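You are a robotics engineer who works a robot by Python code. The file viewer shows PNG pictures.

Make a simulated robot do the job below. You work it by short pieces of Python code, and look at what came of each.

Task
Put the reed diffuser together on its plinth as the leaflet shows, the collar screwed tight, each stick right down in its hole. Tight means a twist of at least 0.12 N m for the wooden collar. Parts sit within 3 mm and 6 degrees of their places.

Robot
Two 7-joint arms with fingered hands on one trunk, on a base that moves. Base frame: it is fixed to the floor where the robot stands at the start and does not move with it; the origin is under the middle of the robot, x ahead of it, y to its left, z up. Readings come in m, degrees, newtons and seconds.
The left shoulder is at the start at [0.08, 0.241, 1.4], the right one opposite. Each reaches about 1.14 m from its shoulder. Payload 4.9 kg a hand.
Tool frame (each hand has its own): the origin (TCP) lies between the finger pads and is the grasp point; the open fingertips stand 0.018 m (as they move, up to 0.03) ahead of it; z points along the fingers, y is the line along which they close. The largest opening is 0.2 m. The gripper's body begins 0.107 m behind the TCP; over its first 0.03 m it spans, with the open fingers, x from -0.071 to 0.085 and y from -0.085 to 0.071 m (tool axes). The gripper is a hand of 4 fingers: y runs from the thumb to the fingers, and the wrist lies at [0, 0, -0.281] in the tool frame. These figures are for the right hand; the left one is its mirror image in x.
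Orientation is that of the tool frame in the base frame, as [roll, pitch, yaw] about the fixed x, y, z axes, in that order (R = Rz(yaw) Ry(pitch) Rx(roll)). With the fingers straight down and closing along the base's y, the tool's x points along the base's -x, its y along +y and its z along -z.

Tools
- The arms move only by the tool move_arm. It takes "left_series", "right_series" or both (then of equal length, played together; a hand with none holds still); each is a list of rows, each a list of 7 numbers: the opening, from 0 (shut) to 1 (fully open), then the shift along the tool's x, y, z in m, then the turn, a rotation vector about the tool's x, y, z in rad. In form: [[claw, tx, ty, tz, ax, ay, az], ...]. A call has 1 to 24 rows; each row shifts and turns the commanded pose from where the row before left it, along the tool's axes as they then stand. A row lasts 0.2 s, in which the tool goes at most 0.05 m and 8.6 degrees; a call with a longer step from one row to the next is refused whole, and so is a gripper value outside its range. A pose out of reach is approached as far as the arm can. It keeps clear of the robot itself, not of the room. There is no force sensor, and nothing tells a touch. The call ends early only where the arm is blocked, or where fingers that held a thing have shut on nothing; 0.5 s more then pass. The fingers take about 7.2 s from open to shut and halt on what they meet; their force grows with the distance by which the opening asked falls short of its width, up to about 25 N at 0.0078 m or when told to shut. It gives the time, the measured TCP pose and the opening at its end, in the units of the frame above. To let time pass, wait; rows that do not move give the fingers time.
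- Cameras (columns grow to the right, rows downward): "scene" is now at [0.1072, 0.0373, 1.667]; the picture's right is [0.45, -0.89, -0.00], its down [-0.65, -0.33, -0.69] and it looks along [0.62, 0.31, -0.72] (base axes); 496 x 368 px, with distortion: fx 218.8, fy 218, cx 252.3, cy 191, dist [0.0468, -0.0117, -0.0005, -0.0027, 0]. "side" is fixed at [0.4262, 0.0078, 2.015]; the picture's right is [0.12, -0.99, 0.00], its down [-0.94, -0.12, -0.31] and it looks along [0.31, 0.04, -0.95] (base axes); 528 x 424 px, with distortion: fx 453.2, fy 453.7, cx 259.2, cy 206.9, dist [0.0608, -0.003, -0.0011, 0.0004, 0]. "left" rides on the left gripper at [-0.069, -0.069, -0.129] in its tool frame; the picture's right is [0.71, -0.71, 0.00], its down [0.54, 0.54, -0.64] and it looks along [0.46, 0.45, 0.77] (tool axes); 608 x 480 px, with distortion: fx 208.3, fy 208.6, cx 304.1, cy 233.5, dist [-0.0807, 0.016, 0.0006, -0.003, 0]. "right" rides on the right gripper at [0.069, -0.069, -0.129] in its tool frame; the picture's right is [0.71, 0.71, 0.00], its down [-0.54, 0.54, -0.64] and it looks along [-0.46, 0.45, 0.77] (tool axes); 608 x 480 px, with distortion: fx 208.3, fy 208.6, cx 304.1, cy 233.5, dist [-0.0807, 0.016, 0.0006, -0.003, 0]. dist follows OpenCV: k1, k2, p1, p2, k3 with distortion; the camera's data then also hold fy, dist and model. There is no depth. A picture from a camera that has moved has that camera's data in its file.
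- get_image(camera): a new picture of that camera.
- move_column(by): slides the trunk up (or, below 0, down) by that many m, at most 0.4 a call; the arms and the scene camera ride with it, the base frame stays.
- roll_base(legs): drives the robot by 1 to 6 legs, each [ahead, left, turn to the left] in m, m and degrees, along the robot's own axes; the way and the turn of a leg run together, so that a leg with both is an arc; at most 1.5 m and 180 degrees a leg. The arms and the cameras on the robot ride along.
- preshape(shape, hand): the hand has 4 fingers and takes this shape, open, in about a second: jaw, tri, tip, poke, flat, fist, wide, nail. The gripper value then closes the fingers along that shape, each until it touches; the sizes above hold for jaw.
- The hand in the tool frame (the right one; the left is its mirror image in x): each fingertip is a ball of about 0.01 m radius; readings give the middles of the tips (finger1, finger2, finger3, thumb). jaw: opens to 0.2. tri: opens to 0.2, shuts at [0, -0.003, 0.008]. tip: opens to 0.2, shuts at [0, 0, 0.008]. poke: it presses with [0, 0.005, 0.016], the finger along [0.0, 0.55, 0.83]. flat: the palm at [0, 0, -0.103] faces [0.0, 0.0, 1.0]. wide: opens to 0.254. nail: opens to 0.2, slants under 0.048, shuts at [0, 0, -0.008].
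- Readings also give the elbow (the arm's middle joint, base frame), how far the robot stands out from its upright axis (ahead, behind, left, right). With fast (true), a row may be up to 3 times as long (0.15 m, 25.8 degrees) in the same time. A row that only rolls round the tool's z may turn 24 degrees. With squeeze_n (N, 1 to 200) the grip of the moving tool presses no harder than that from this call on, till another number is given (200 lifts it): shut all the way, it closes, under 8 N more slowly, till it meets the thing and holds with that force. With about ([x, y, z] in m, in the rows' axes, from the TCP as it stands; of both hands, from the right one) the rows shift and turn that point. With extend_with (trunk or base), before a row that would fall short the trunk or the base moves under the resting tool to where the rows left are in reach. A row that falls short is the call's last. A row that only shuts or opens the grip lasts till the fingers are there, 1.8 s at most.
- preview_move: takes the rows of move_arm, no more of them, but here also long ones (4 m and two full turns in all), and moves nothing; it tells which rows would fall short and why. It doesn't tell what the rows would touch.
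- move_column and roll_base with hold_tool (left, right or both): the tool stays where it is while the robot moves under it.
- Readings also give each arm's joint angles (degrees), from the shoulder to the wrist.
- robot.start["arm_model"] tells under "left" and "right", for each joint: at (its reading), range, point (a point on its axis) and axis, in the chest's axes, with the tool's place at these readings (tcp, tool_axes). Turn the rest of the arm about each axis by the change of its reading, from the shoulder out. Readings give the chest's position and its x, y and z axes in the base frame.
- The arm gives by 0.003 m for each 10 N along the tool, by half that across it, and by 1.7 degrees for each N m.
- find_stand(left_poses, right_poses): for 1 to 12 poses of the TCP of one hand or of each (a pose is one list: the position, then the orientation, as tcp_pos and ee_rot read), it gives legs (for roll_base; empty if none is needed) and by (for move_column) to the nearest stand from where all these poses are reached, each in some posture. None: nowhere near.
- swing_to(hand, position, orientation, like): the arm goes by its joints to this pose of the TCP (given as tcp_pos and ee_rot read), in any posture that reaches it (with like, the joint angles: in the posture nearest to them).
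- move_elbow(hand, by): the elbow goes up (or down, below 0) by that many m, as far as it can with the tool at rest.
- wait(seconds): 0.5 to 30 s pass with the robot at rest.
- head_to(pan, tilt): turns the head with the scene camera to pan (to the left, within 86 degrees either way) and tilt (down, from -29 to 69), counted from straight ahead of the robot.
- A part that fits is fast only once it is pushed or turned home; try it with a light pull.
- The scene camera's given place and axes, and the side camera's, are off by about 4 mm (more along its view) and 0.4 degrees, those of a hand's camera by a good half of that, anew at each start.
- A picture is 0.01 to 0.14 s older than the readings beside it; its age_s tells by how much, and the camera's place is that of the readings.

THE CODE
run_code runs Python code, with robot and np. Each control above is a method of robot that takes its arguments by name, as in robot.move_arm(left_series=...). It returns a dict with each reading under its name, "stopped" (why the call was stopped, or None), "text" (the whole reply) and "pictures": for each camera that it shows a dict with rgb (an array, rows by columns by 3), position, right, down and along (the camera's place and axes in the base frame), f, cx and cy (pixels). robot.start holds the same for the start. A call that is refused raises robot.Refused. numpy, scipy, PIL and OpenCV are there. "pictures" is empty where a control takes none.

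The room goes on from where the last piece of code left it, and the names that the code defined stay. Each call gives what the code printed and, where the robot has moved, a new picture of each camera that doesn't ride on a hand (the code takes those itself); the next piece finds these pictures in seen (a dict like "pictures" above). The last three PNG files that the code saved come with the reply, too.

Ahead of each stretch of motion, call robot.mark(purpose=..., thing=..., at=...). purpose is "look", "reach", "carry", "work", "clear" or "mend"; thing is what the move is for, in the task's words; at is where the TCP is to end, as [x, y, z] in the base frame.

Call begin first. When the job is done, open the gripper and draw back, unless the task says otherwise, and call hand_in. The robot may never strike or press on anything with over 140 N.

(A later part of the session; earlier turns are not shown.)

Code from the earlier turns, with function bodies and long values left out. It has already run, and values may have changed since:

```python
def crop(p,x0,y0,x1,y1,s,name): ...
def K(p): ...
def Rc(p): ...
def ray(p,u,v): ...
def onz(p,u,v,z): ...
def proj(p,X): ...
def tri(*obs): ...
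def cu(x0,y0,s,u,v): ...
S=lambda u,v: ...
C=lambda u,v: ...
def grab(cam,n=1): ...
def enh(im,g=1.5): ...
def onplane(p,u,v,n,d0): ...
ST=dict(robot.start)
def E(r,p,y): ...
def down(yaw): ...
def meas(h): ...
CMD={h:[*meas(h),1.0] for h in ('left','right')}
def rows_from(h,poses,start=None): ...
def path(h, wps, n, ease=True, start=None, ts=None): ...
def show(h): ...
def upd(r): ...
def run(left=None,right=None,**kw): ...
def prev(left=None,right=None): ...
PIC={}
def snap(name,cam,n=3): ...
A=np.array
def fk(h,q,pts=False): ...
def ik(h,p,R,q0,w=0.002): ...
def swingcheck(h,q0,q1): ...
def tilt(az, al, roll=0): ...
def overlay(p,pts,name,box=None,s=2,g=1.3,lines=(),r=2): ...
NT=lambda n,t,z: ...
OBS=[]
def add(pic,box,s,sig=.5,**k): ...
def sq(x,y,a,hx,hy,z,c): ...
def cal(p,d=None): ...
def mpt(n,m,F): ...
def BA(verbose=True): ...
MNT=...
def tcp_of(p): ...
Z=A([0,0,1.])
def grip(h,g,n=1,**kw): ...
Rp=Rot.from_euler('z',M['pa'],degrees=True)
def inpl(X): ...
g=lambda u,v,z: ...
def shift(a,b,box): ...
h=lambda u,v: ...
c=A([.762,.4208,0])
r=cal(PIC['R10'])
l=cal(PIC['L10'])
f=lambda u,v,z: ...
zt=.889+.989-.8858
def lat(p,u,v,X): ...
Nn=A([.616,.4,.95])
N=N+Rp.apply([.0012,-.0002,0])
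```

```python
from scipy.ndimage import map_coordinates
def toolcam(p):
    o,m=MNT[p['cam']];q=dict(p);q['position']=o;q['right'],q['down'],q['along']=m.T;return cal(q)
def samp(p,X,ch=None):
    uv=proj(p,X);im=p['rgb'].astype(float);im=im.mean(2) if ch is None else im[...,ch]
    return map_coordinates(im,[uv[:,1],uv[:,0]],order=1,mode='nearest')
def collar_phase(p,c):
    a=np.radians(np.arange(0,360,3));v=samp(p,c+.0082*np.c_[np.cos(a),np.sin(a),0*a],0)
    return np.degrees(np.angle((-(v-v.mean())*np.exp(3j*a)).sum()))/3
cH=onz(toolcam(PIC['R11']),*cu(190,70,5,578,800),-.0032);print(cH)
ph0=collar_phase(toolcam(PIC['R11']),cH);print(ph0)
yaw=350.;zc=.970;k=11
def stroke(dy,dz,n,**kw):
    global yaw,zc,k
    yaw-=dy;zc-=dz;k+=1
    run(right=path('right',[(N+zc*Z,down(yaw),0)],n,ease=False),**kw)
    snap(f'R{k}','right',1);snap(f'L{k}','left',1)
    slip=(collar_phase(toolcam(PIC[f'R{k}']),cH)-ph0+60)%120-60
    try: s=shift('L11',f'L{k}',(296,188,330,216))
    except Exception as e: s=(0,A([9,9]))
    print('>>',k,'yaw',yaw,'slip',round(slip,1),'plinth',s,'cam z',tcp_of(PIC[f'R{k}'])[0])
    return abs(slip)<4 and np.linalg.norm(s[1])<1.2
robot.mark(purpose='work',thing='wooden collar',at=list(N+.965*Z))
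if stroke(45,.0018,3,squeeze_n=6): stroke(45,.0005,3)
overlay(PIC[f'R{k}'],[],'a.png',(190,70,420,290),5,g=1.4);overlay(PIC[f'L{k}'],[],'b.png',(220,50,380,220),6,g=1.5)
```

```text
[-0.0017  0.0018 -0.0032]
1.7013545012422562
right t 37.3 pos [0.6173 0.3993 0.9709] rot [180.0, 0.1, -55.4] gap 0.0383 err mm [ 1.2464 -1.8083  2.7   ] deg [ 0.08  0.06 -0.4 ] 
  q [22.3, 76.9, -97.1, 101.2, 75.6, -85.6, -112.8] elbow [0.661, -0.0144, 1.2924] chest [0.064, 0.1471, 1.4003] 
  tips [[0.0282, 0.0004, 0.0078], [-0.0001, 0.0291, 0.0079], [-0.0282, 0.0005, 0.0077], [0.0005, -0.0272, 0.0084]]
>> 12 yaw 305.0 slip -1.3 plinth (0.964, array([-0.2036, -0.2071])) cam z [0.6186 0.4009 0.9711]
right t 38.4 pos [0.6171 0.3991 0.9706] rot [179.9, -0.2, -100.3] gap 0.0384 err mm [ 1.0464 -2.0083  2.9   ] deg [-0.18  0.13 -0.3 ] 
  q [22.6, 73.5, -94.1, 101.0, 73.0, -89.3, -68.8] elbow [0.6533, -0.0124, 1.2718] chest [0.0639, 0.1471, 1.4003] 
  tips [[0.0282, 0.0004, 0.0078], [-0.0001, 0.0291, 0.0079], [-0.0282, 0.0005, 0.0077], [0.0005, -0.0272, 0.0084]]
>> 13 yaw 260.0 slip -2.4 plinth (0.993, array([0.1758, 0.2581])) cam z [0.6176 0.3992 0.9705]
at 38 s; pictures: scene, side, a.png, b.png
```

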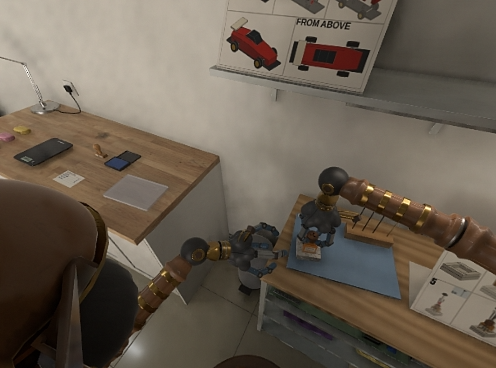

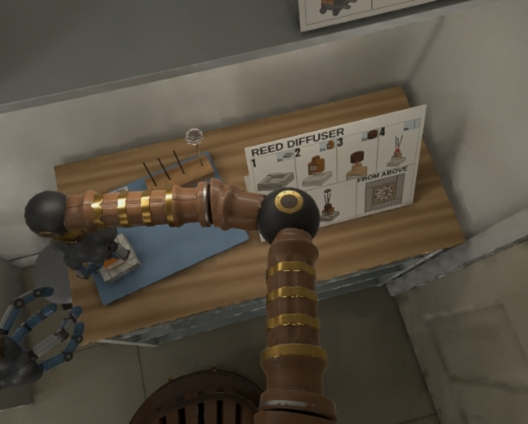

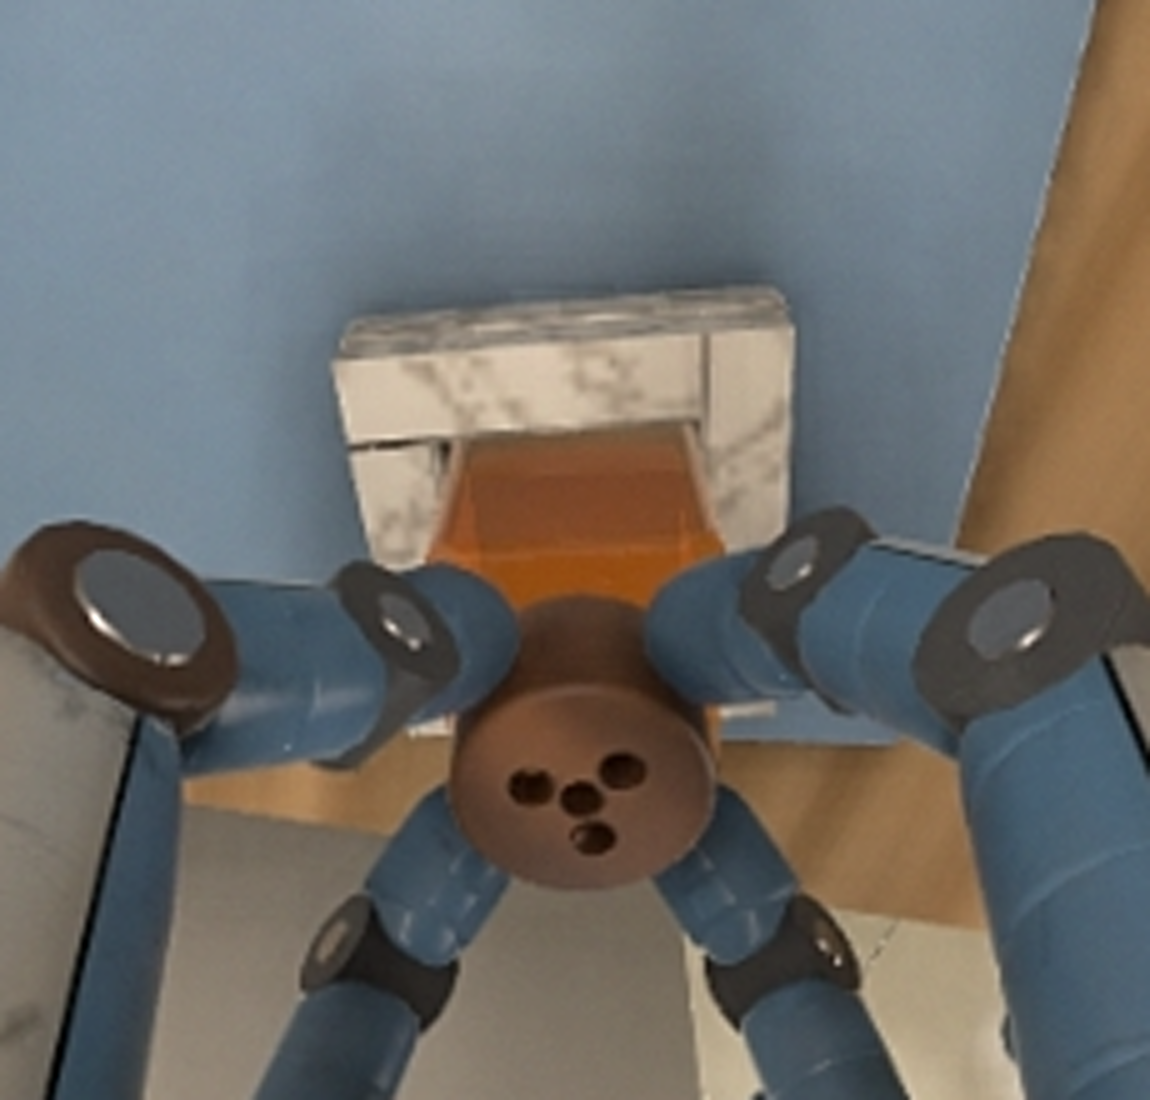

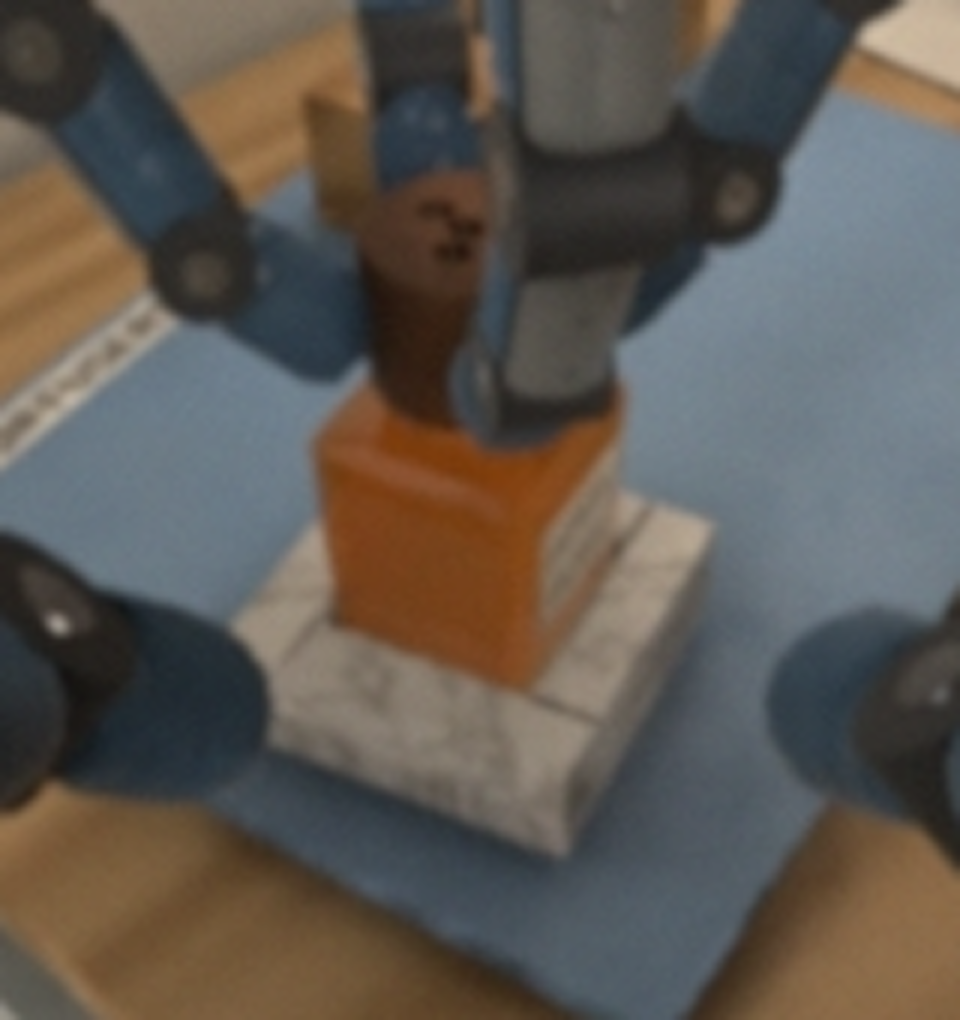

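```python
from scipy.optimize import minimize
def fit_holes(p,c,z=None):
    # centre and phase of the four holes on the plane through c
    g=np.mgrid[-2:3,-2:3].reshape(2,-1).T*.0012;g=g[np.linalg.norm(g,axis=1)<.0028]
    def cost(x):
        a=np.radians(x[2]*8+A([0,120,240]));hs=np.r_[[[0,0]],.0082*np.c_[np.cos(a),np.sin(a)]]+x[:2]*1e-3
        X=(hs[:,None]+g[None]).reshape(-1,2);return samp(p,c+np.c_[X,0*X[:,0]],0).mean()
    x0=A([0,0,collar_phase(p,c)/8])
    s=minimize(cost,x0,method='Nelder-Mead',options=dict(initial_simplex=np.r_[[x0],x0+np.eye(3)*.7],xatol=.02,fatol=.02))
    return c+np.r_[s.x[:2]*1e-3,0],s.x[2]*8
def inhand(n): return fit_holes(toolcam(PIC[n]),cH)[1]
print([inhand(n) for n in('R10','R11','R12','R13')])
phl=inhand('R13')
def stroke(dy,dz,n,**kw):
    global yaw,zc,k,phl
    yaw-=dy;zc-=dz;k+=1
    run(right=path('right',[(N+zc*Z,down(yaw),0)],n,ease=False),**kw)
    snap(f'R{k}','right',1);snap(f'L{k}','left',1)
    ph=inhand(f'R{k}');slip=(ph-phl+60)%120-60;phl=ph
    try: s=shift('L11',f'L{k}',(296,172,330,200))
    except Exception as e: s=(0,A([9,9]))
    print('>>',k,'yaw',yaw,'slip',round(slip,1),'plinth',s,'cam z',tcp_of(PIC[f'R{k}'])[0])
    return abs(slip)<4 and np.linalg.norm(s[1])<1.5
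N=N+A([.0003,-.0006,0])
while yaw>59 and ST['right_joint angles'][6]<128 and not ST['stopped']:
    if not stroke(40,.0004,2): break
overlay(PIC[f'R{k}'],[],'a.png',(190,70,420,290),5,g=1.4);overlay(PIC[f'L{k}'],[],'b.png',(220,50,380,220),6,g=1.5)
```

```text
[np.float64(0.9397993946780725), np.float64(-0.0021780564796741696), np.float64(0.6911054724175603), np.float64(-0.8992747257092131)]
right t 39.2 pos [0.6172 0.3983 0.9703] rot [-179.9, -0.1, -140.4] gap 0.0395 err mm [ 0.8464 -2.2083  3.    ] deg [-0.14  0.01 -0.4 ] 
  q [22.8, 69.9, -91.0, 101.1, 69.9, -92.8, -30.1] elbow [0.645, -0.0157, 1.2429] chest [0.0637, 0.1472, 1.4006] 
  tips [[0.0271, -0.0004, 0.0065], [-0.0004, 0.029, 0.0074], [-0.0287, -0.0011, 0.0064], [0.0005, -0.0272, 0.0084]]
>> 14 yaw 220.0 slip 3.0 plinth (0.985, array([-0.224 , -0.1063])) cam z [0.6172 0.4003 0.9704]
right t 40.1 pos [0.6159 0.4002 0.9695] rot [-179.9, 0.1, 179.6] gap 0.0399 err mm [-0.4536 -0.3083  2.6   ] deg [-0.1 -0.1 -0.4] 
  q [22.6, 65.4, -86.9, 100.9, 66.1, -97.3, 8.2] elbow [0.6315, -0.0139, 1.2164] chest [0.0637, 0.1481, 1.3989] 
  tips [[0.0271, -0.0004, 0.0065], [-0.0004, 0.029, 0.0074], [-0.0287, -0.0011, 0.0064], [0.0005, -0.0272, 0.0084]]
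>> 15 yaw 180.0 slip -0.1 plinth (0.988, array([-0.3025,  0.0525])) cam z [0.6146 0.4011 0.9701]
right t 41.0 pos [0.6156 0.4    0.9694] rot [-179.9, -0.4, 139.7] gap 0.0386 err mm [-0.7536 -0.5083  2.9   ] deg [ 0.18  0.37 -0.3 ] 
  q [22.3, 60.3, -82.1, 101.0, 61.9, -101.9, 45.6] elbow [0.6152, -0.0122, 1.1825] chest [0.0638, 0.1483, 1.3989] 
  tips [[0.0283, -0.0008, 0.0078], [0.0005, 0.0292, 0.0081], [-0.028, -0.0006, 0.0078], [0.0005, -0.0272, 0.0084]]
>> 16 yaw 140.0 slip -2.6 plinth (0.979, array([-0.2865, -0.1642])) cam z [0.6168 0.4003 0.9699]
right t 41.9 pos [0.6158 0.4004 0.9691] rot [-179.6, -0.1, 99.8] gap 0.0386 err mm [-0.5536 -0.1083  3.    ] deg [ 0.03  0.41 -0.2 ] 
  q [21.1, 55.0, -76.7, 100.9, 56.7, -106.8, 82.4] elbow [0.5979, -0.0054, 1.1519] chest [0.0637, 0.1476, 1.4005] 
  tips [[0.0283, -0.0008, 0.0078], [0.0005, 0.0292, 0.0081], [-0.0285, -0.0003, 0.0077], [0.0005, -0.0272, 0.0084]]
>> 17 yaw 100.0 slip 1.3 plinth (0.974, array([-0.3107,  0.0818])) cam z [0.6172 0.4001 0.9687]
right t 42.7 pos [0.6166 0.399  0.9687] rot [-179.7, -0.3, 59.6] gap 0.0384 err mm [ 0.2464 -1.5083  3.    ] deg [ 0.41  0.11 -0.4 ] 
  q [19.1, 49.1, -69.9, 101.2, 50.3, -112.0, 118.4] elbow [0.571, 0.0081, 1.1181] chest [0.0644, 0.1479, 1.3998] 
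  tips [[0.0283, -0.0008, 0.0078], [0.0001, 0.0281, 0.0068], [-0.0285, -0.0003, 0.0077], [0.0005, -0.0272, 0.0084]]
>> 18 yaw 60.0 slip -0.2 plinth (0.979, array([-0.1084, -0.053 ])) cam z [0.6181 0.4004 0.9683]
right t 43.6 pos [0.6168 0.3991 0.9682] rot [179.9, -0.2, 19.4] gap 0.0384 err mm [ 0.4464 -1.4083  2.9   ] deg [-0.03 -0.22 -0.6 ] 
  q [16.5, 45.0, -64.3, 101.0, 44.8, -115.6, 155.1] elbow [0.5492, 0.0173, 1.0967] chest [0.0631, 0.1479, 1.4015] 
  tips [[0.0273, -0.0002, 0.0076], [0.0001, 0.0281, 0.0068], [-0.0285, -0.0003, 0.0077], [0.0005, -0.0272, 0.0084]]
>> 19 yaw 20.0 slip -0.0 plinth (0.984, array([-0.0911, -0.3654])) cam z [0.6182 0.4009 0.9681]
at 44 s; pictures: scene, side, a.png, b.png
```

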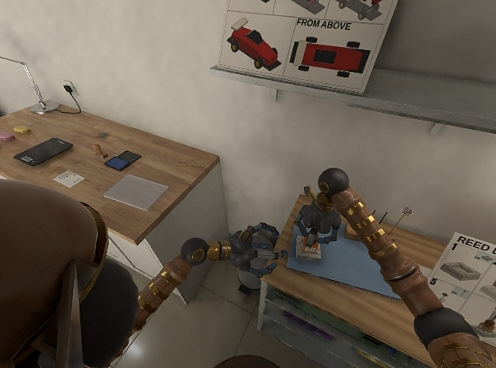

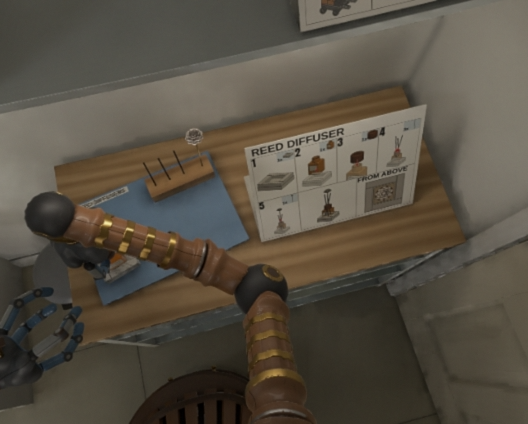

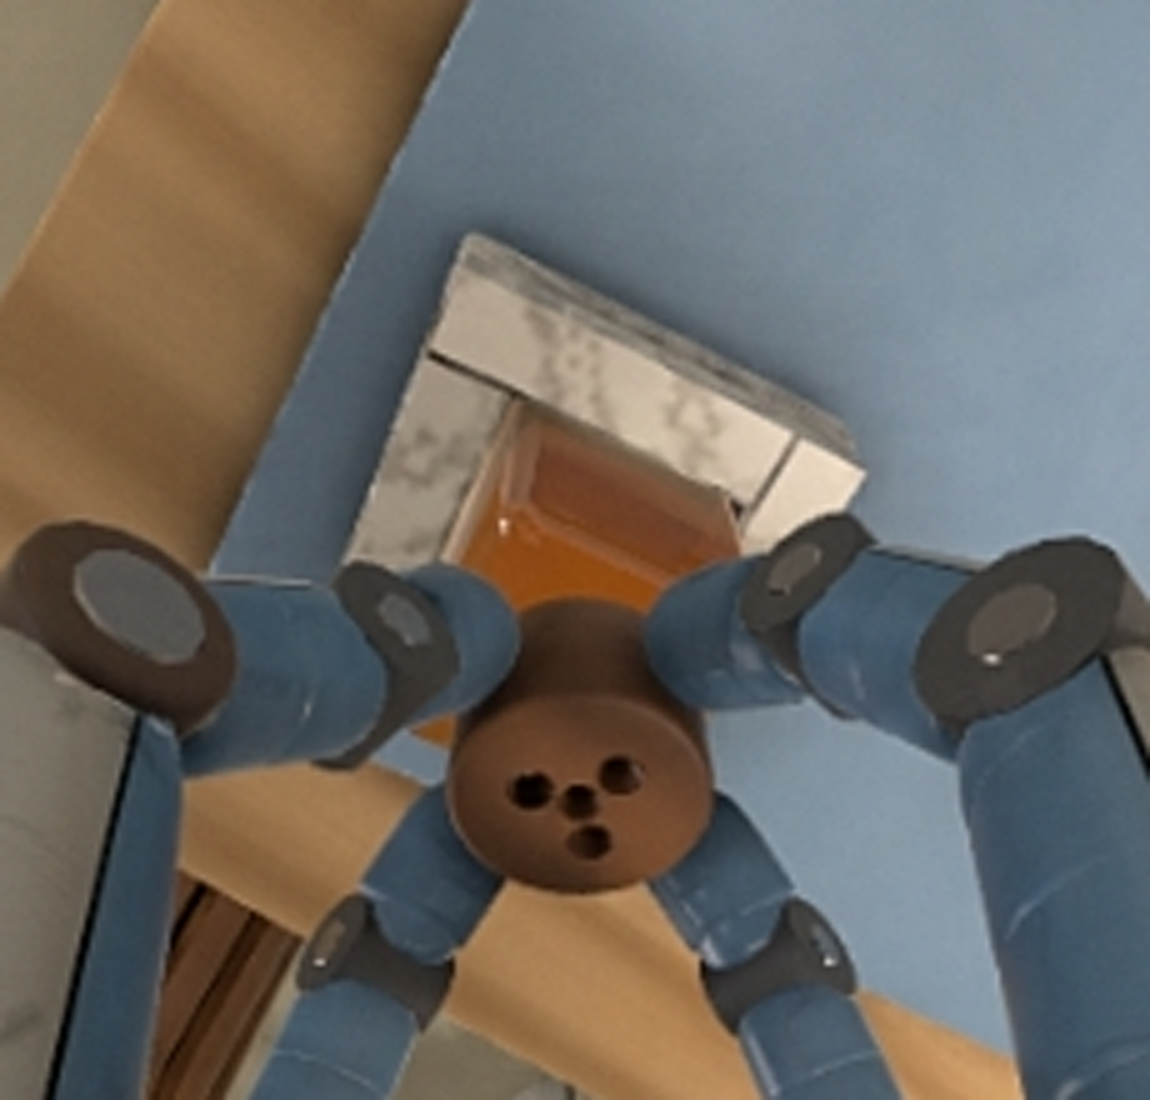

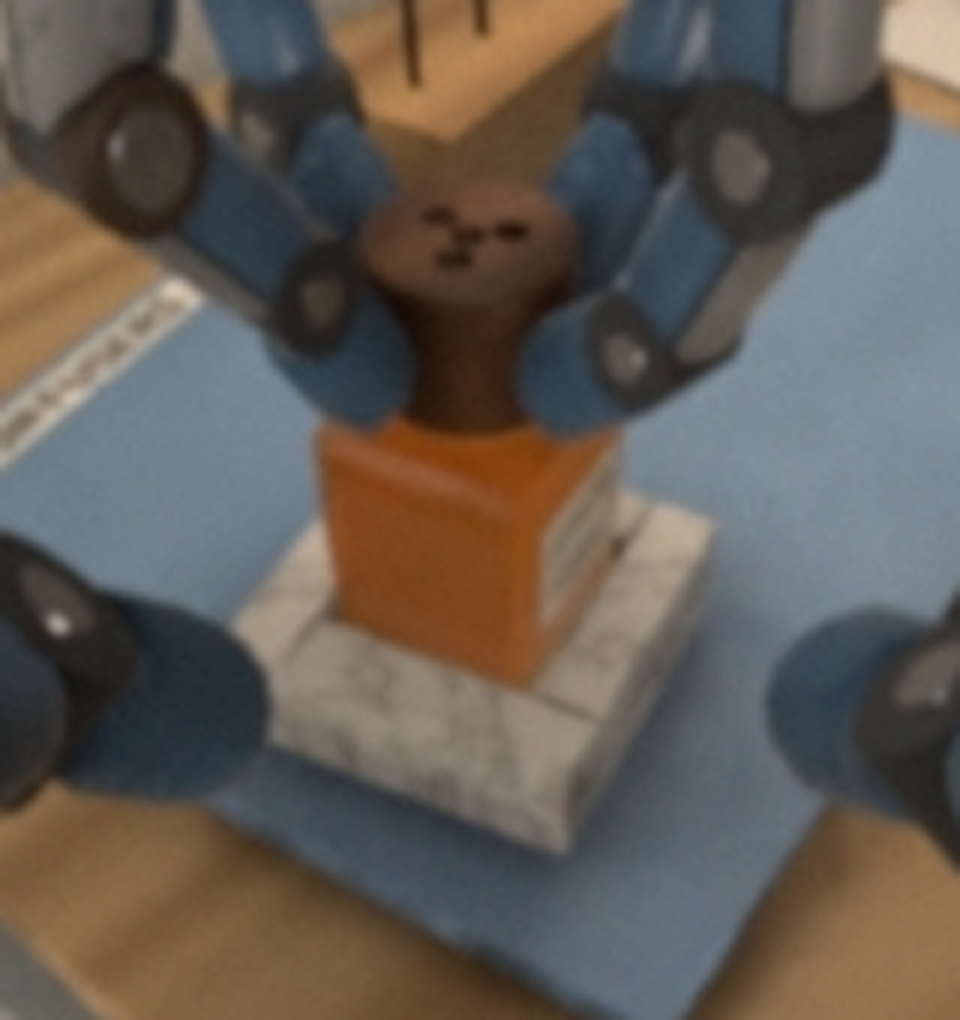

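```python
def rewind(to):
    global yaw,zc,k,phl,cH
    zc+=.002
    run(right=[(N+zc*Z,down(yaw),.24),(N+zc*Z,down(yaw),.27)]+[(N+zc*Z,down(y),.27) for y in np.linspace(yaw,to,int(np.ceil((to-yaw)/22))+1)[1:]])
    yaw=to
    grip('right',0,1,squeeze_n=8)
    k+=1;snap(f'R{k}','right',2);snap(f'L{k}','left',1)
    cH,phl=fit_holes(toolcam(PIC[f'R{k}']),cH);print(cH,phl)
rewind(350.)
overlay(toolcam(PIC[f'R{k}']),[cH],'a.png',(190,70,420,290),5,g=1.4);overlay(PIC[f'L{k}'],[],'b.png',(220,50,380,220),6,g=1.5)
```

```text
right t 48.1 pos [0.6163 0.3989 0.9689] rot [180.0, 0.1, -9.6] gap 0.0555 err mm [-0.0536 -1.6083  1.6   ] deg [0.02 0.1  0.4 ] 
  q [21.7, 80.7, -100.6, 101.1, 78.7, -81.4, -157.6] elbow [0.6651, -0.0102, 1.3168] chest [0.0632, 0.148, 1.4003] 
  tips [[0.0367, 0.0001, 0.0074], [-0.0004, 0.0368, 0.0076], [-0.036, -0.0003, 0.0083], [0.0008, -0.0352, 0.0088]]
right t 49.7 pos [0.6164 0.3993 0.9683] rot [-179.9, 0.2, -9.9] gap 0.0389 err mm [ 0.0464 -1.2083  1.    ] deg [0.13 0.18 0.1 ] 
  q [21.7, 80.6, -100.6, 101.0, 78.7, -81.3, -157.4] elbow [0.6651, -0.0102, 1.3168] chest [0.0634, 0.1477, 1.4003] 
  tips [[0.0286, -0.0002, 0.0087], [0.0006, 0.0287, 0.007], [-0.0284, -0.0002, 0.0079], [0.0014, -0.0283, 0.0077]]
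[-0.001   0.0022 -0.0032] -28.85032439902478
at 50 s; pictures: scene, side, a.png, b.png
```

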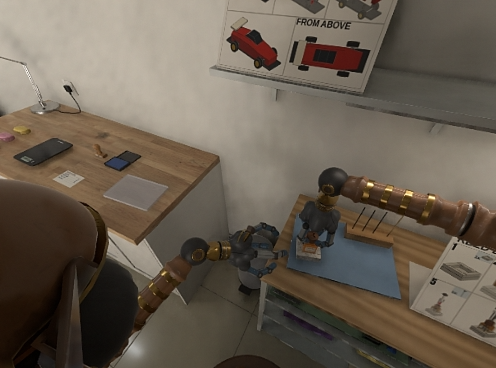

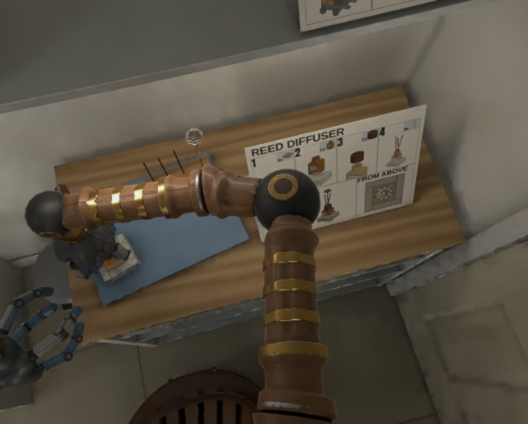

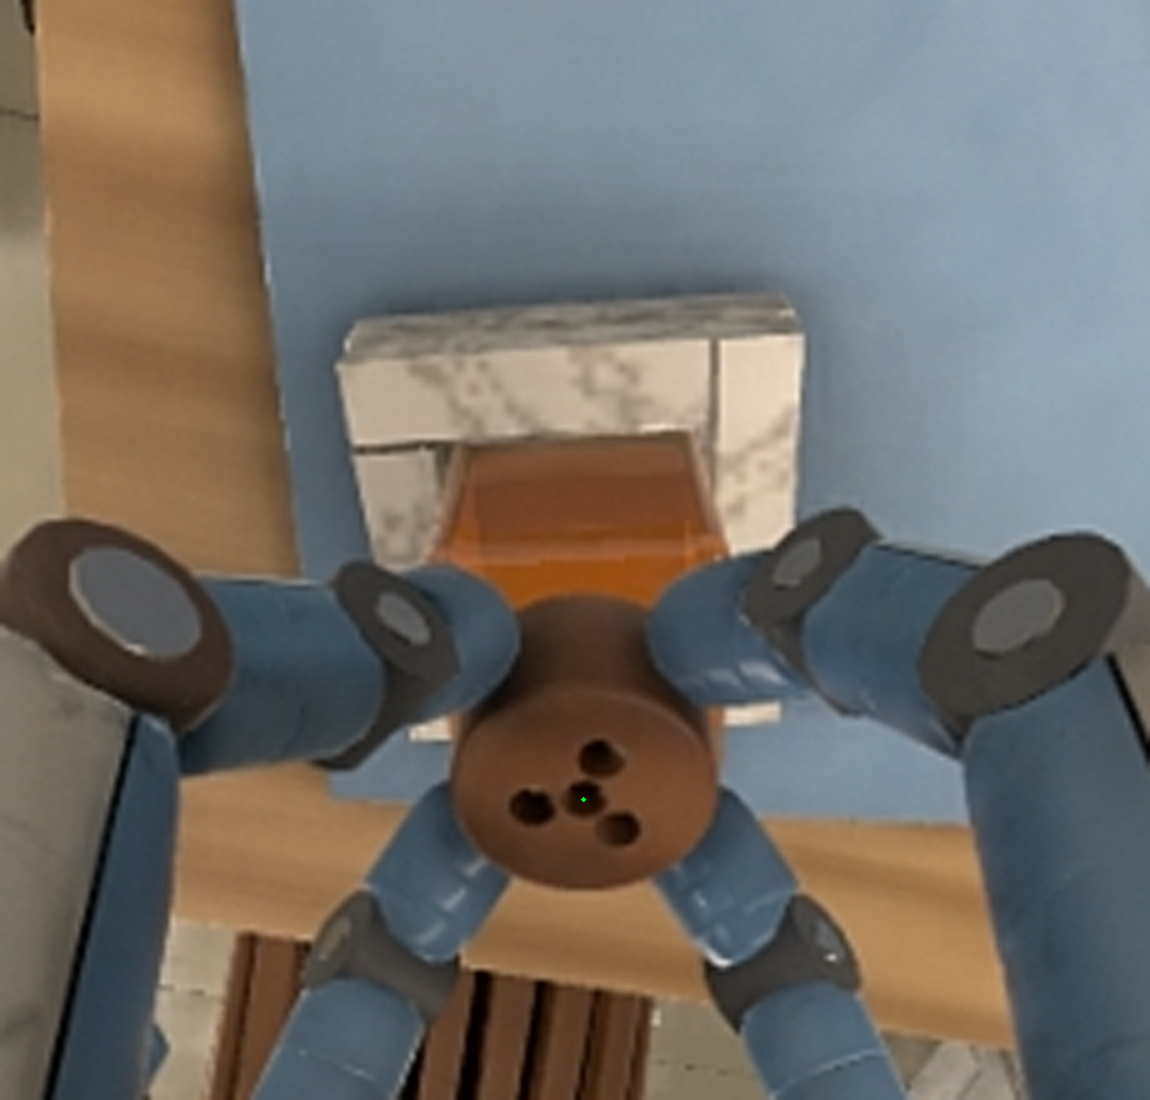

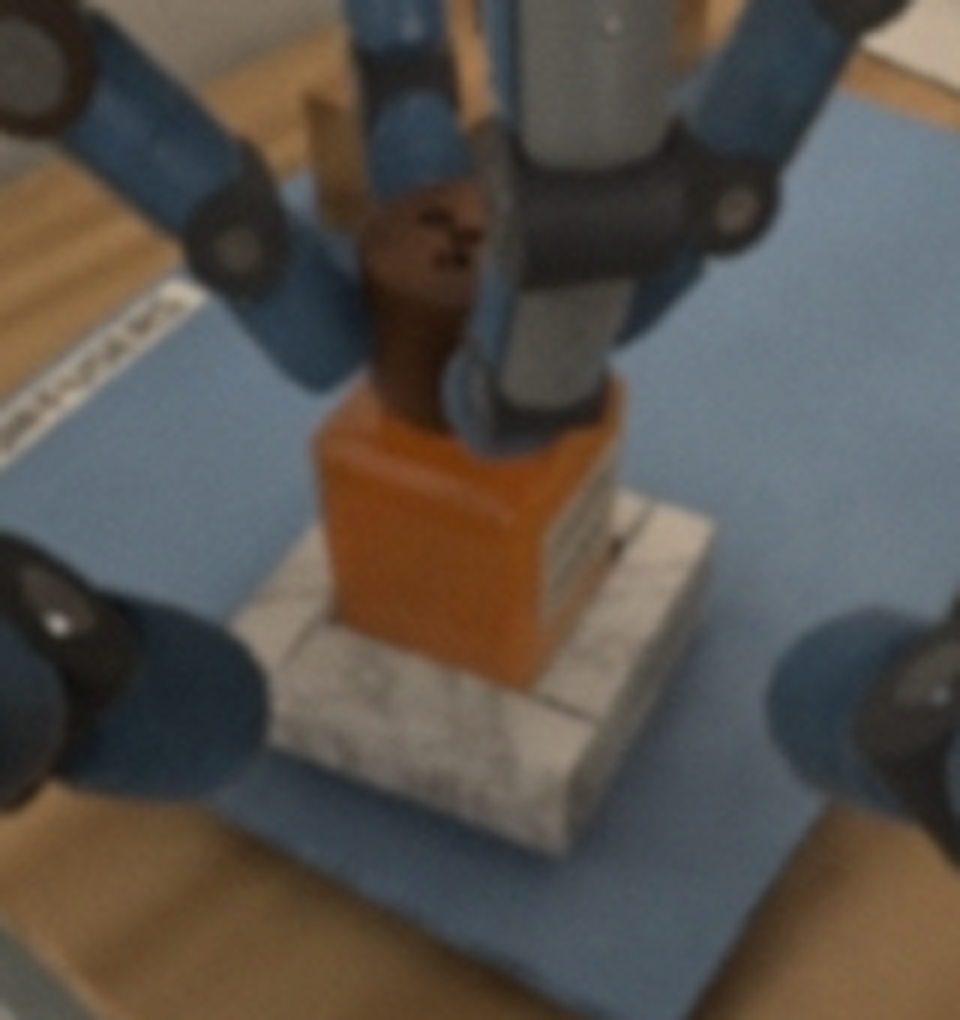

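```python
ok=stroke(33,.0022,2,squeeze_n=6)
while ok and yaw>50 and ST['right_joint angles'][6]<135 and not ST['stopped']:
    ok=stroke(33,.00033,2)
overlay(PIC[f'R{k}'],[],'a.png',(190,70,420,290),5,g=1.4);overlay(PIC[f'L{k}'],[],'b.png',(220,50,380,220),6,g=1.5)
```

```text
right t 50.6 pos [0.6173 0.3994 0.9664] rot [179.9, 0.3, -43.3] gap 0.0396 err mm [ 0.9464 -1.1083  1.3   ] deg [ 0.13  0.29 -0.3 ] 
  q [22.0, 79.1, -99.3, 100.9, 77.5, -82.7, -124.6] elbow [0.6624, -0.011, 1.3061] chest [0.0645, 0.147, 1.3992] 
  tips [[0.0282, 0.0016, 0.0075], [0.0002, 0.0289, 0.0072], [-0.028, 0.0, 0.0072], [0.0, -0.027, 0.0075]]
>> 21 yaw 317.0 slip -1.8 plinth (0.981, array([-0.33  , -0.1145])) cam z [0.6179 0.401  0.9677]
right t 51.4 pos [0.6174 0.3995 0.9661] rot [179.8, 0.2, -76.1] gap 0.0393 err mm [ 1.0464 -1.0083  1.33  ] deg [ 0.15  0.24 -0.1 ] 
  q [22.3, 76.0, -96.6, 100.7, 75.1, -86.1, -92.6] elbow [0.6564, -0.0118, 1.2843] chest [0.0647, 0.1466, 1.3992] 
  tips [[0.0291, -0.0001, 0.0088], [0.0014, 0.0291, 0.0069], [-0.028, 0.0, 0.0072], [0.0, -0.027, 0.0075]]
>> 22 yaw 284.0 slip 1.4 plinth (0.982, array([-0.2357,  0.1791])) cam z [0.6179 0.4005 0.9679]
right t 52.3 pos [0.617  0.3993 0.9659] rot [-180.0, 0.0, -109.3] gap 0.0398 err mm [ 0.6464 -1.2083  1.46  ] deg [-0.  -0.  -0.3] 
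  q [22.5, 73.9, -94.8, 100.9, 73.0, -88.5, -59.7] elbow [0.6529, -0.0147, 1.271] chest [0.0648, 0.1467, 1.3997] 
  tips [[0.0291, -0.0001, 0.0088], [0.0002, 0.0285, 0.0067], [-0.028, 0.0, 0.0072], [0.0, -0.027, 0.0075]]
>> 23 yaw 251.0 slip 0.6 plinth (0.987, array([-0.1054,  0.0946])) cam z [0.6164 0.4007 0.9676]
right t 53.3 pos [0.6163 0.4011 0.9661] rot [180.0, 0.0, -142.3] gap 0.0399 err mm [-0.0536  0.5917  1.99  ] deg [ 0.  -0.  -0.3] 
  q [22.8, 70.4, -91.8, 101.0, 70.3, -91.9, -28.0] elbow [0.6488, -0.0162, 1.2471] chest [0.064, 0.1467, 1.4003] 
  tips [[0.0278, 0.0016, 0.0073], [0.0002, 0.0285, 0.0067], [-0.028, 0.0, 0.0072], [0.0, -0.027, 0.0075]]
>> 24 yaw 218.0 slip 2.6 plinth (0.983, array([-0.1503, -0.2411])) cam z [0.6161 0.3997 0.9672]
right t 54.0 pos [0.6163 0.4007 0.9658] rot [179.8, 0.4, -175.4] gap 0.0392 err mm [-0.0536  0.1917  2.02  ] deg [ 0.23 -0.38 -0.4 ] 
  q [23.0, 66.8, -88.7, 101.3, 67.0, -95.4, 3.9] elbow [0.6356, -0.0161, 1.2234] chest [0.0639, 0.1466, 1.3998] 
  tips [[0.0278, 0.0016, 0.0073], [0.0002, 0.0285, 0.0067], [-0.0286, -0.0005, 0.0083], [0.0, -0.027, 0.0075]]
>> 25 yaw 185.0 slip -2.3 plinth (0.993, array([-0.205 ,  0.1598])) cam z [0.6172 0.3995 0.9666]
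right t 54.8 pos [0.6182 0.3989 0.9664] rot [179.8, 0.0, 152.0] gap 0.0386 err mm [ 1.8464 -1.6083  2.95  ] deg [ 0.18 -0.09 -0.  ] 
  q [22.7, 63.4, -85.5, 100.9, 64.4, -98.6, 34.8] elbow [0.6214, -0.0172, 1.2013] chest [0.0645, 0.1469, 1.4] 
  tips [[0.0289, 0.0007, 0.0081], [0.0002, 0.0285, 0.0067], [-0.0286, -0.0005, 0.0083], [0.0, -0.027, 0.0075]]
>> 26 yaw 152.0 slip -1.6 plinth (0.982, array([-0.5687, -0.0372])) cam z [0.6167 0.3989 0.9652]
right t 55.8 pos [0.6183 0.3992 0.9664] rot [180.0, -0.1, 118.8] gap 0.0385 err mm [ 1.9464 -1.3083  3.28  ] deg [ 0.09  0.05 -0.2 ] 
  q [22.4, 60.6, -82.8, 100.8, 61.8, -101.3, 66.4] elbow [0.6161, -0.0104, 1.187] chest [0.0632, 0.1477, 1.4001] 
  tips [[0.0289, 0.0007, 0.0081], [0.001, 0.029, 0.0071], [-0.0286, -0.0005, 0.0083], [0.0, -0.027, 0.0075]]
>> 27 yaw 119.0 slip 0.1 plinth (0.984, array([-0.1058, -0.2019])) cam z [0.6169 0.4004 0.9657]
right t 56.6 pos [0.6157 0.3997 0.9645] rot [179.8, 0.1, 85.7] gap 0.0394 err mm [-0.6536 -0.8083  1.71  ] deg [-0.11 -0.19 -0.3 ] 
  q [22.2, 60.2, -82.6, 101.0, 61.1, -101.7, 99.6] elbow [0.6144, -0.0134, 1.1809] chest [0.0633, 0.1478, 1.3998] 
  tips [[0.0284, 0.0006, 0.0064], [0.0004, 0.0281, 0.0073], [-0.0286, -0.0005, 0.0083], [0.0, -0.027, 0.0075]]
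>> 28 yaw 86.0 slip 0.1 plinth (0.995, array([-0.1497, -0.0685])) cam z [0.6159 0.4007 0.9652]
right t 57.4 pos [0.6162 0.3998 0.9643] rot [-179.9, 0.2, 52.8] gap 0.0397 err mm [-0.1536 -0.7083  1.84  ] deg [-0.1  0.2 -0.2] 
  q [22.1, 59.3, -81.5, 100.7, 60.7, -102.6, 131.9] elbow [0.6102, -0.0096, 1.1767] chest [0.0647, 0.1467, 1.399] 
  tips [[0.0284, 0.0006, 0.0064], [0.0004, 0.0281, 0.0073], [-0.0286, -0.0005, 0.0083], [0.0, -0.027, 0.0075]]
>> 29 yaw 53.0 slip 0.4 plinth (0.987, array([-0.4249, -0.2455])) cam z [0.6163 0.4005 0.965 ]
right t 58.3 pos [0.6176 0.3995 0.9651] rot [-179.7, 0.0, 20.0] gap 0.0397 err mm [ 1.2464 -1.0083  2.97  ] deg [0.28 0.1  0.  ] 
  q [21.1, 54.4, -76.5, 100.8, 56.0, -106.9, 161.7] elbow [0.5933, -0.0028, 1.1485] chest [0.0647, 0.1468, 1.3987] 
  tips [[0.0284, 0.0015, 0.0086], [0.0004, 0.0281, 0.0073], [-0.0286, -0.0005, 0.0083], [0.0, -0.027, 0.0075]]
>> 30 yaw 20.0 slip 0.2 plinth (0.972, array([-0.3806, -0.0625])) cam z [0.6179 0.4006 0.9634]
at 58 s; pictures: scene, side, a.png, b.png
```

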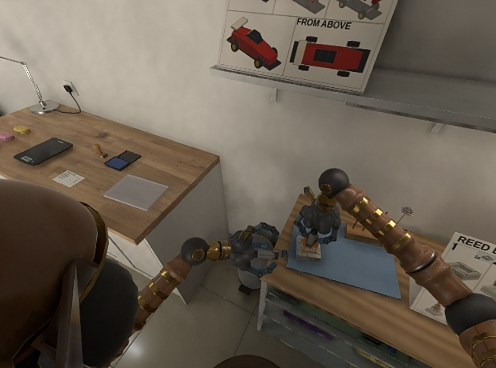

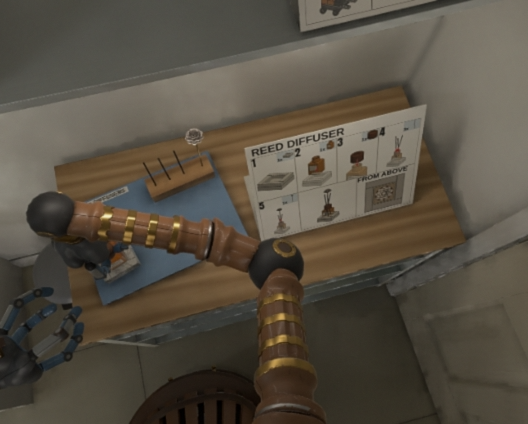

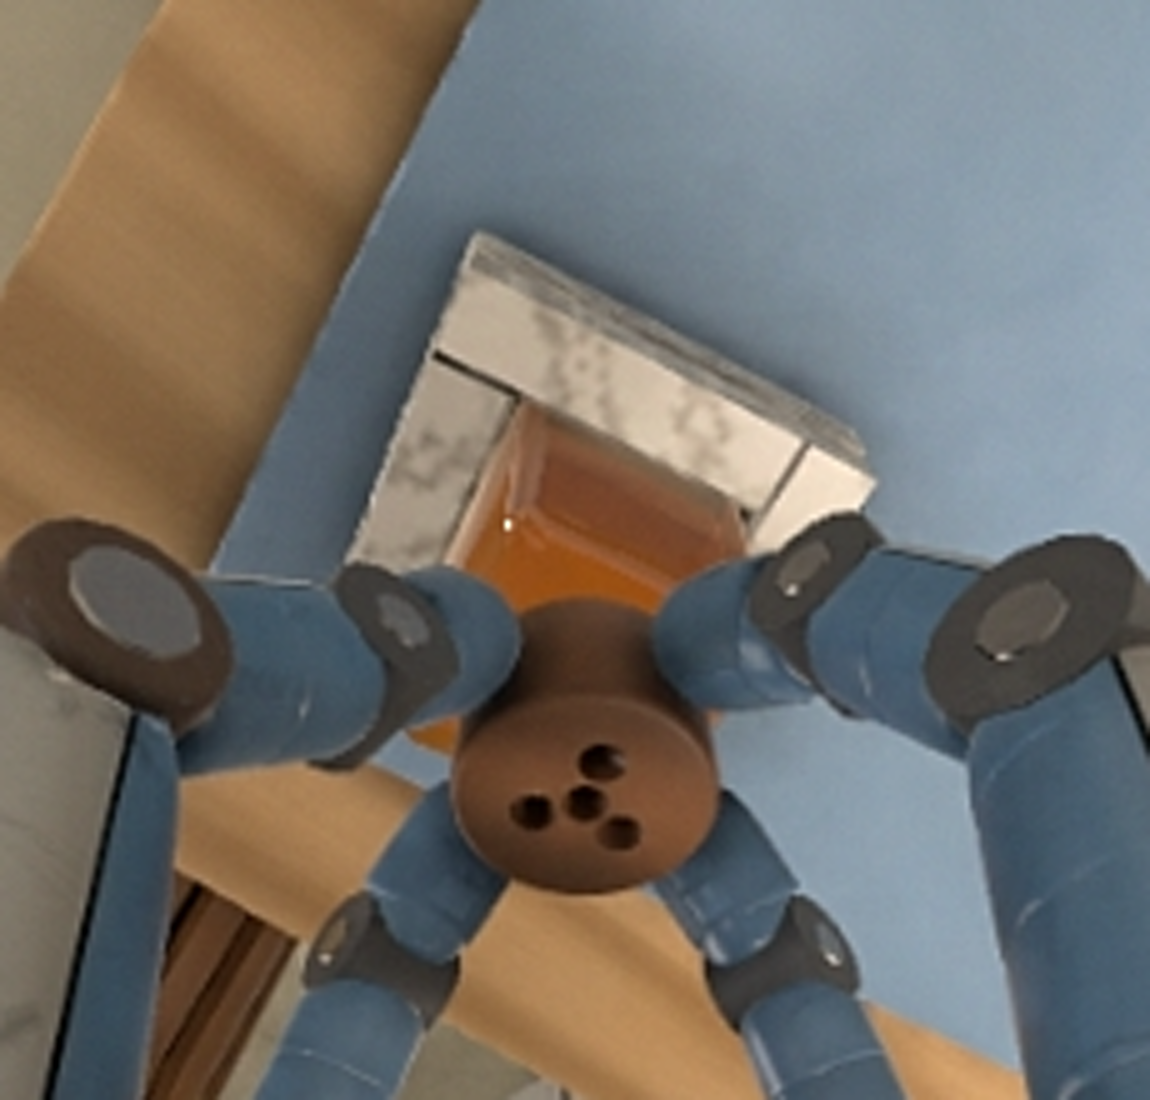

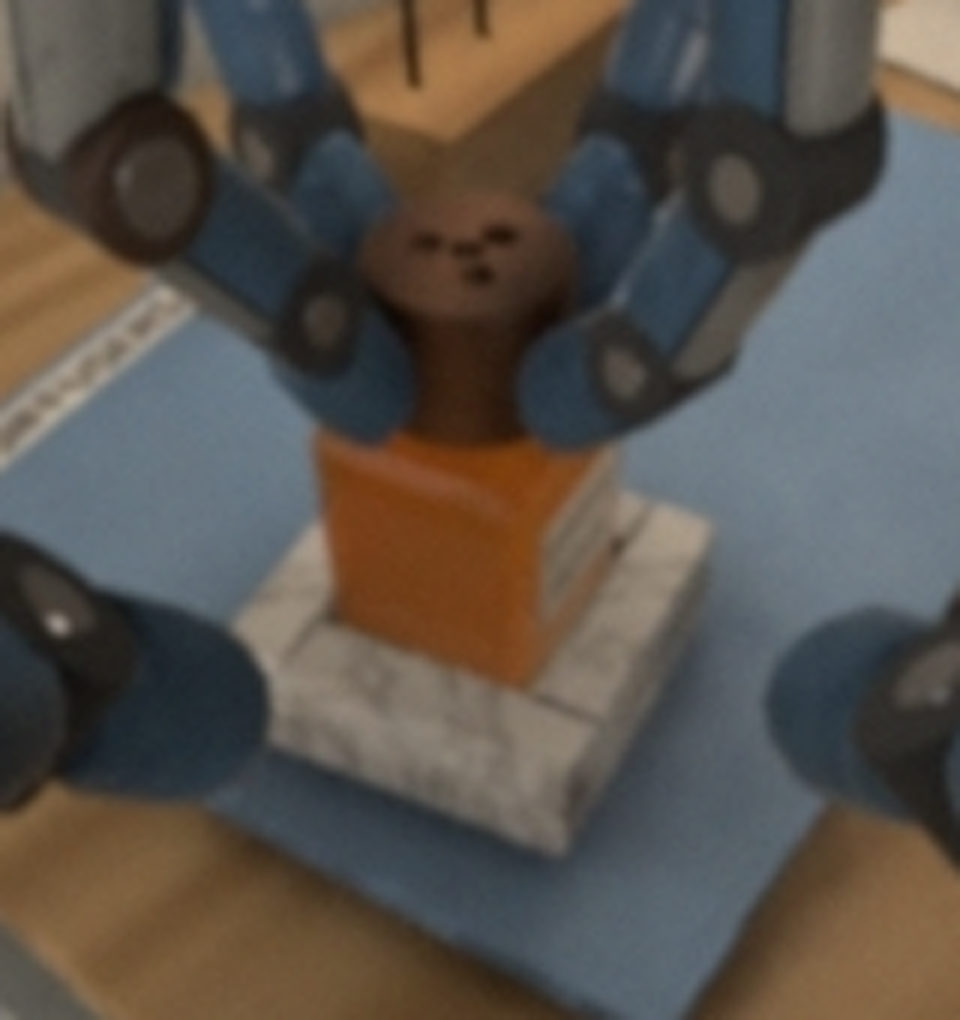

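```python
zc+=.0005
rewind(330.)
ok=stroke(33,.0028,2,squeeze_n=6)
while ok and yaw>50 and ST['right_joint angles'][6]<135 and not ST['stopped']:
    ok=stroke(26,.00025,2)
overlay(PIC[f'R{k}'],[],'a.png',(190,70,420,290),5,g=1.4);overlay(PIC[f'L{k}'],[],'b.png',(220,50,380,220),6,g=1.5)
```

```text
right t 62.7 pos [0.6165 0.4004 0.965 ] rot [-179.8, -0.1, -29.8] gap 0.054 err mm [ 0.1464 -0.1083  0.37  ] deg [ 0.12 -0.19  0.2 ] 
  q [20.9, 83.4, -103.6, 101.1, 80.2, -77.9, -136.5] elbow [0.665, -0.0017, 1.3399] chest [0.064, 0.1481, 1.4006] 
  tips [[0.0354, 0.0, 0.0081], [-0.0004, 0.0358, 0.0079], [-0.0368, -0.0005, 0.0091], [0.0006, -0.0357, 0.0081]]
right t 64.2 pos [0.6169 0.4006 0.9649] rot [-179.7, -0.1, -30.2] gap 0.0378 err mm [0.5464 0.0917 0.27  ] deg [ 0.21 -0.24 -0.2 ] 
  q [21.0, 83.4, -103.6, 101.1, 80.2, -77.9, -136.2] elbow [0.6673, -0.0067, 1.34] chest [0.0642, 0.1481, 1.4005] 
  tips [[0.0289, -0.0006, 0.0077], [0.0001, 0.0299, 0.0084], [-0.0274, -0.0002, 0.0079], [-0.0007, -0.0274, 0.0082]]
[-0.      0.0034 -0.0032] 39.25525822698984
right t 65.0 pos [0.618  0.4012 0.9647] rot [-179.6, 0.4, -63.4] gap 0.0386 err mm [1.6464 0.6917 2.87  ] deg [ 0.54 -0.18 -0.4 ] 
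  q [21.7, 81.4, -101.7, 101.1, 78.8, -79.8, -103.6] elbow [0.6653, -0.0051, 1.322] chest [0.0642, 0.1472, 1.3984] 
  tips [[0.0288, -0.0006, 0.0073], [0.0004, 0.0296, 0.0069], [-0.0274, 0.0003, 0.0077], [-0.0007, -0.0274, 0.0082]]
>> 32 yaw 297.0 slip 0.8 plinth (0.979, array([-0.2748, -0.2718])) cam z [0.6171 0.4007 0.9645]
right t 65.9 pos [0.6182 0.3997 0.9635] rot [-179.9, 0.1, -89.2] gap 0.0375 err mm [ 1.8464 -0.8083  1.92  ] deg [ 0.1 -0.1 -0.2] 
  q [21.7, 80.0, -100.6, 100.9, 77.7, -81.5, -78.3] elbow [0.6642, -0.0091, 1.3168] chest [0.0635, 0.1476, 1.3993] 
  tips [[0.0291, -0.0026, 0.0069], [0.0021, 0.0295, 0.0067], [-0.0283, 0.0015, 0.008], [-0.0007, -0.0274, 0.0082]]
>> 33 yaw 271.0 slip -7.9 plinth (0.991, array([-0.1589,  0.1022])) cam z [0.6181 0.4002 0.9629]
at 66 s; pictures: scene, side, a.png, b.png
```

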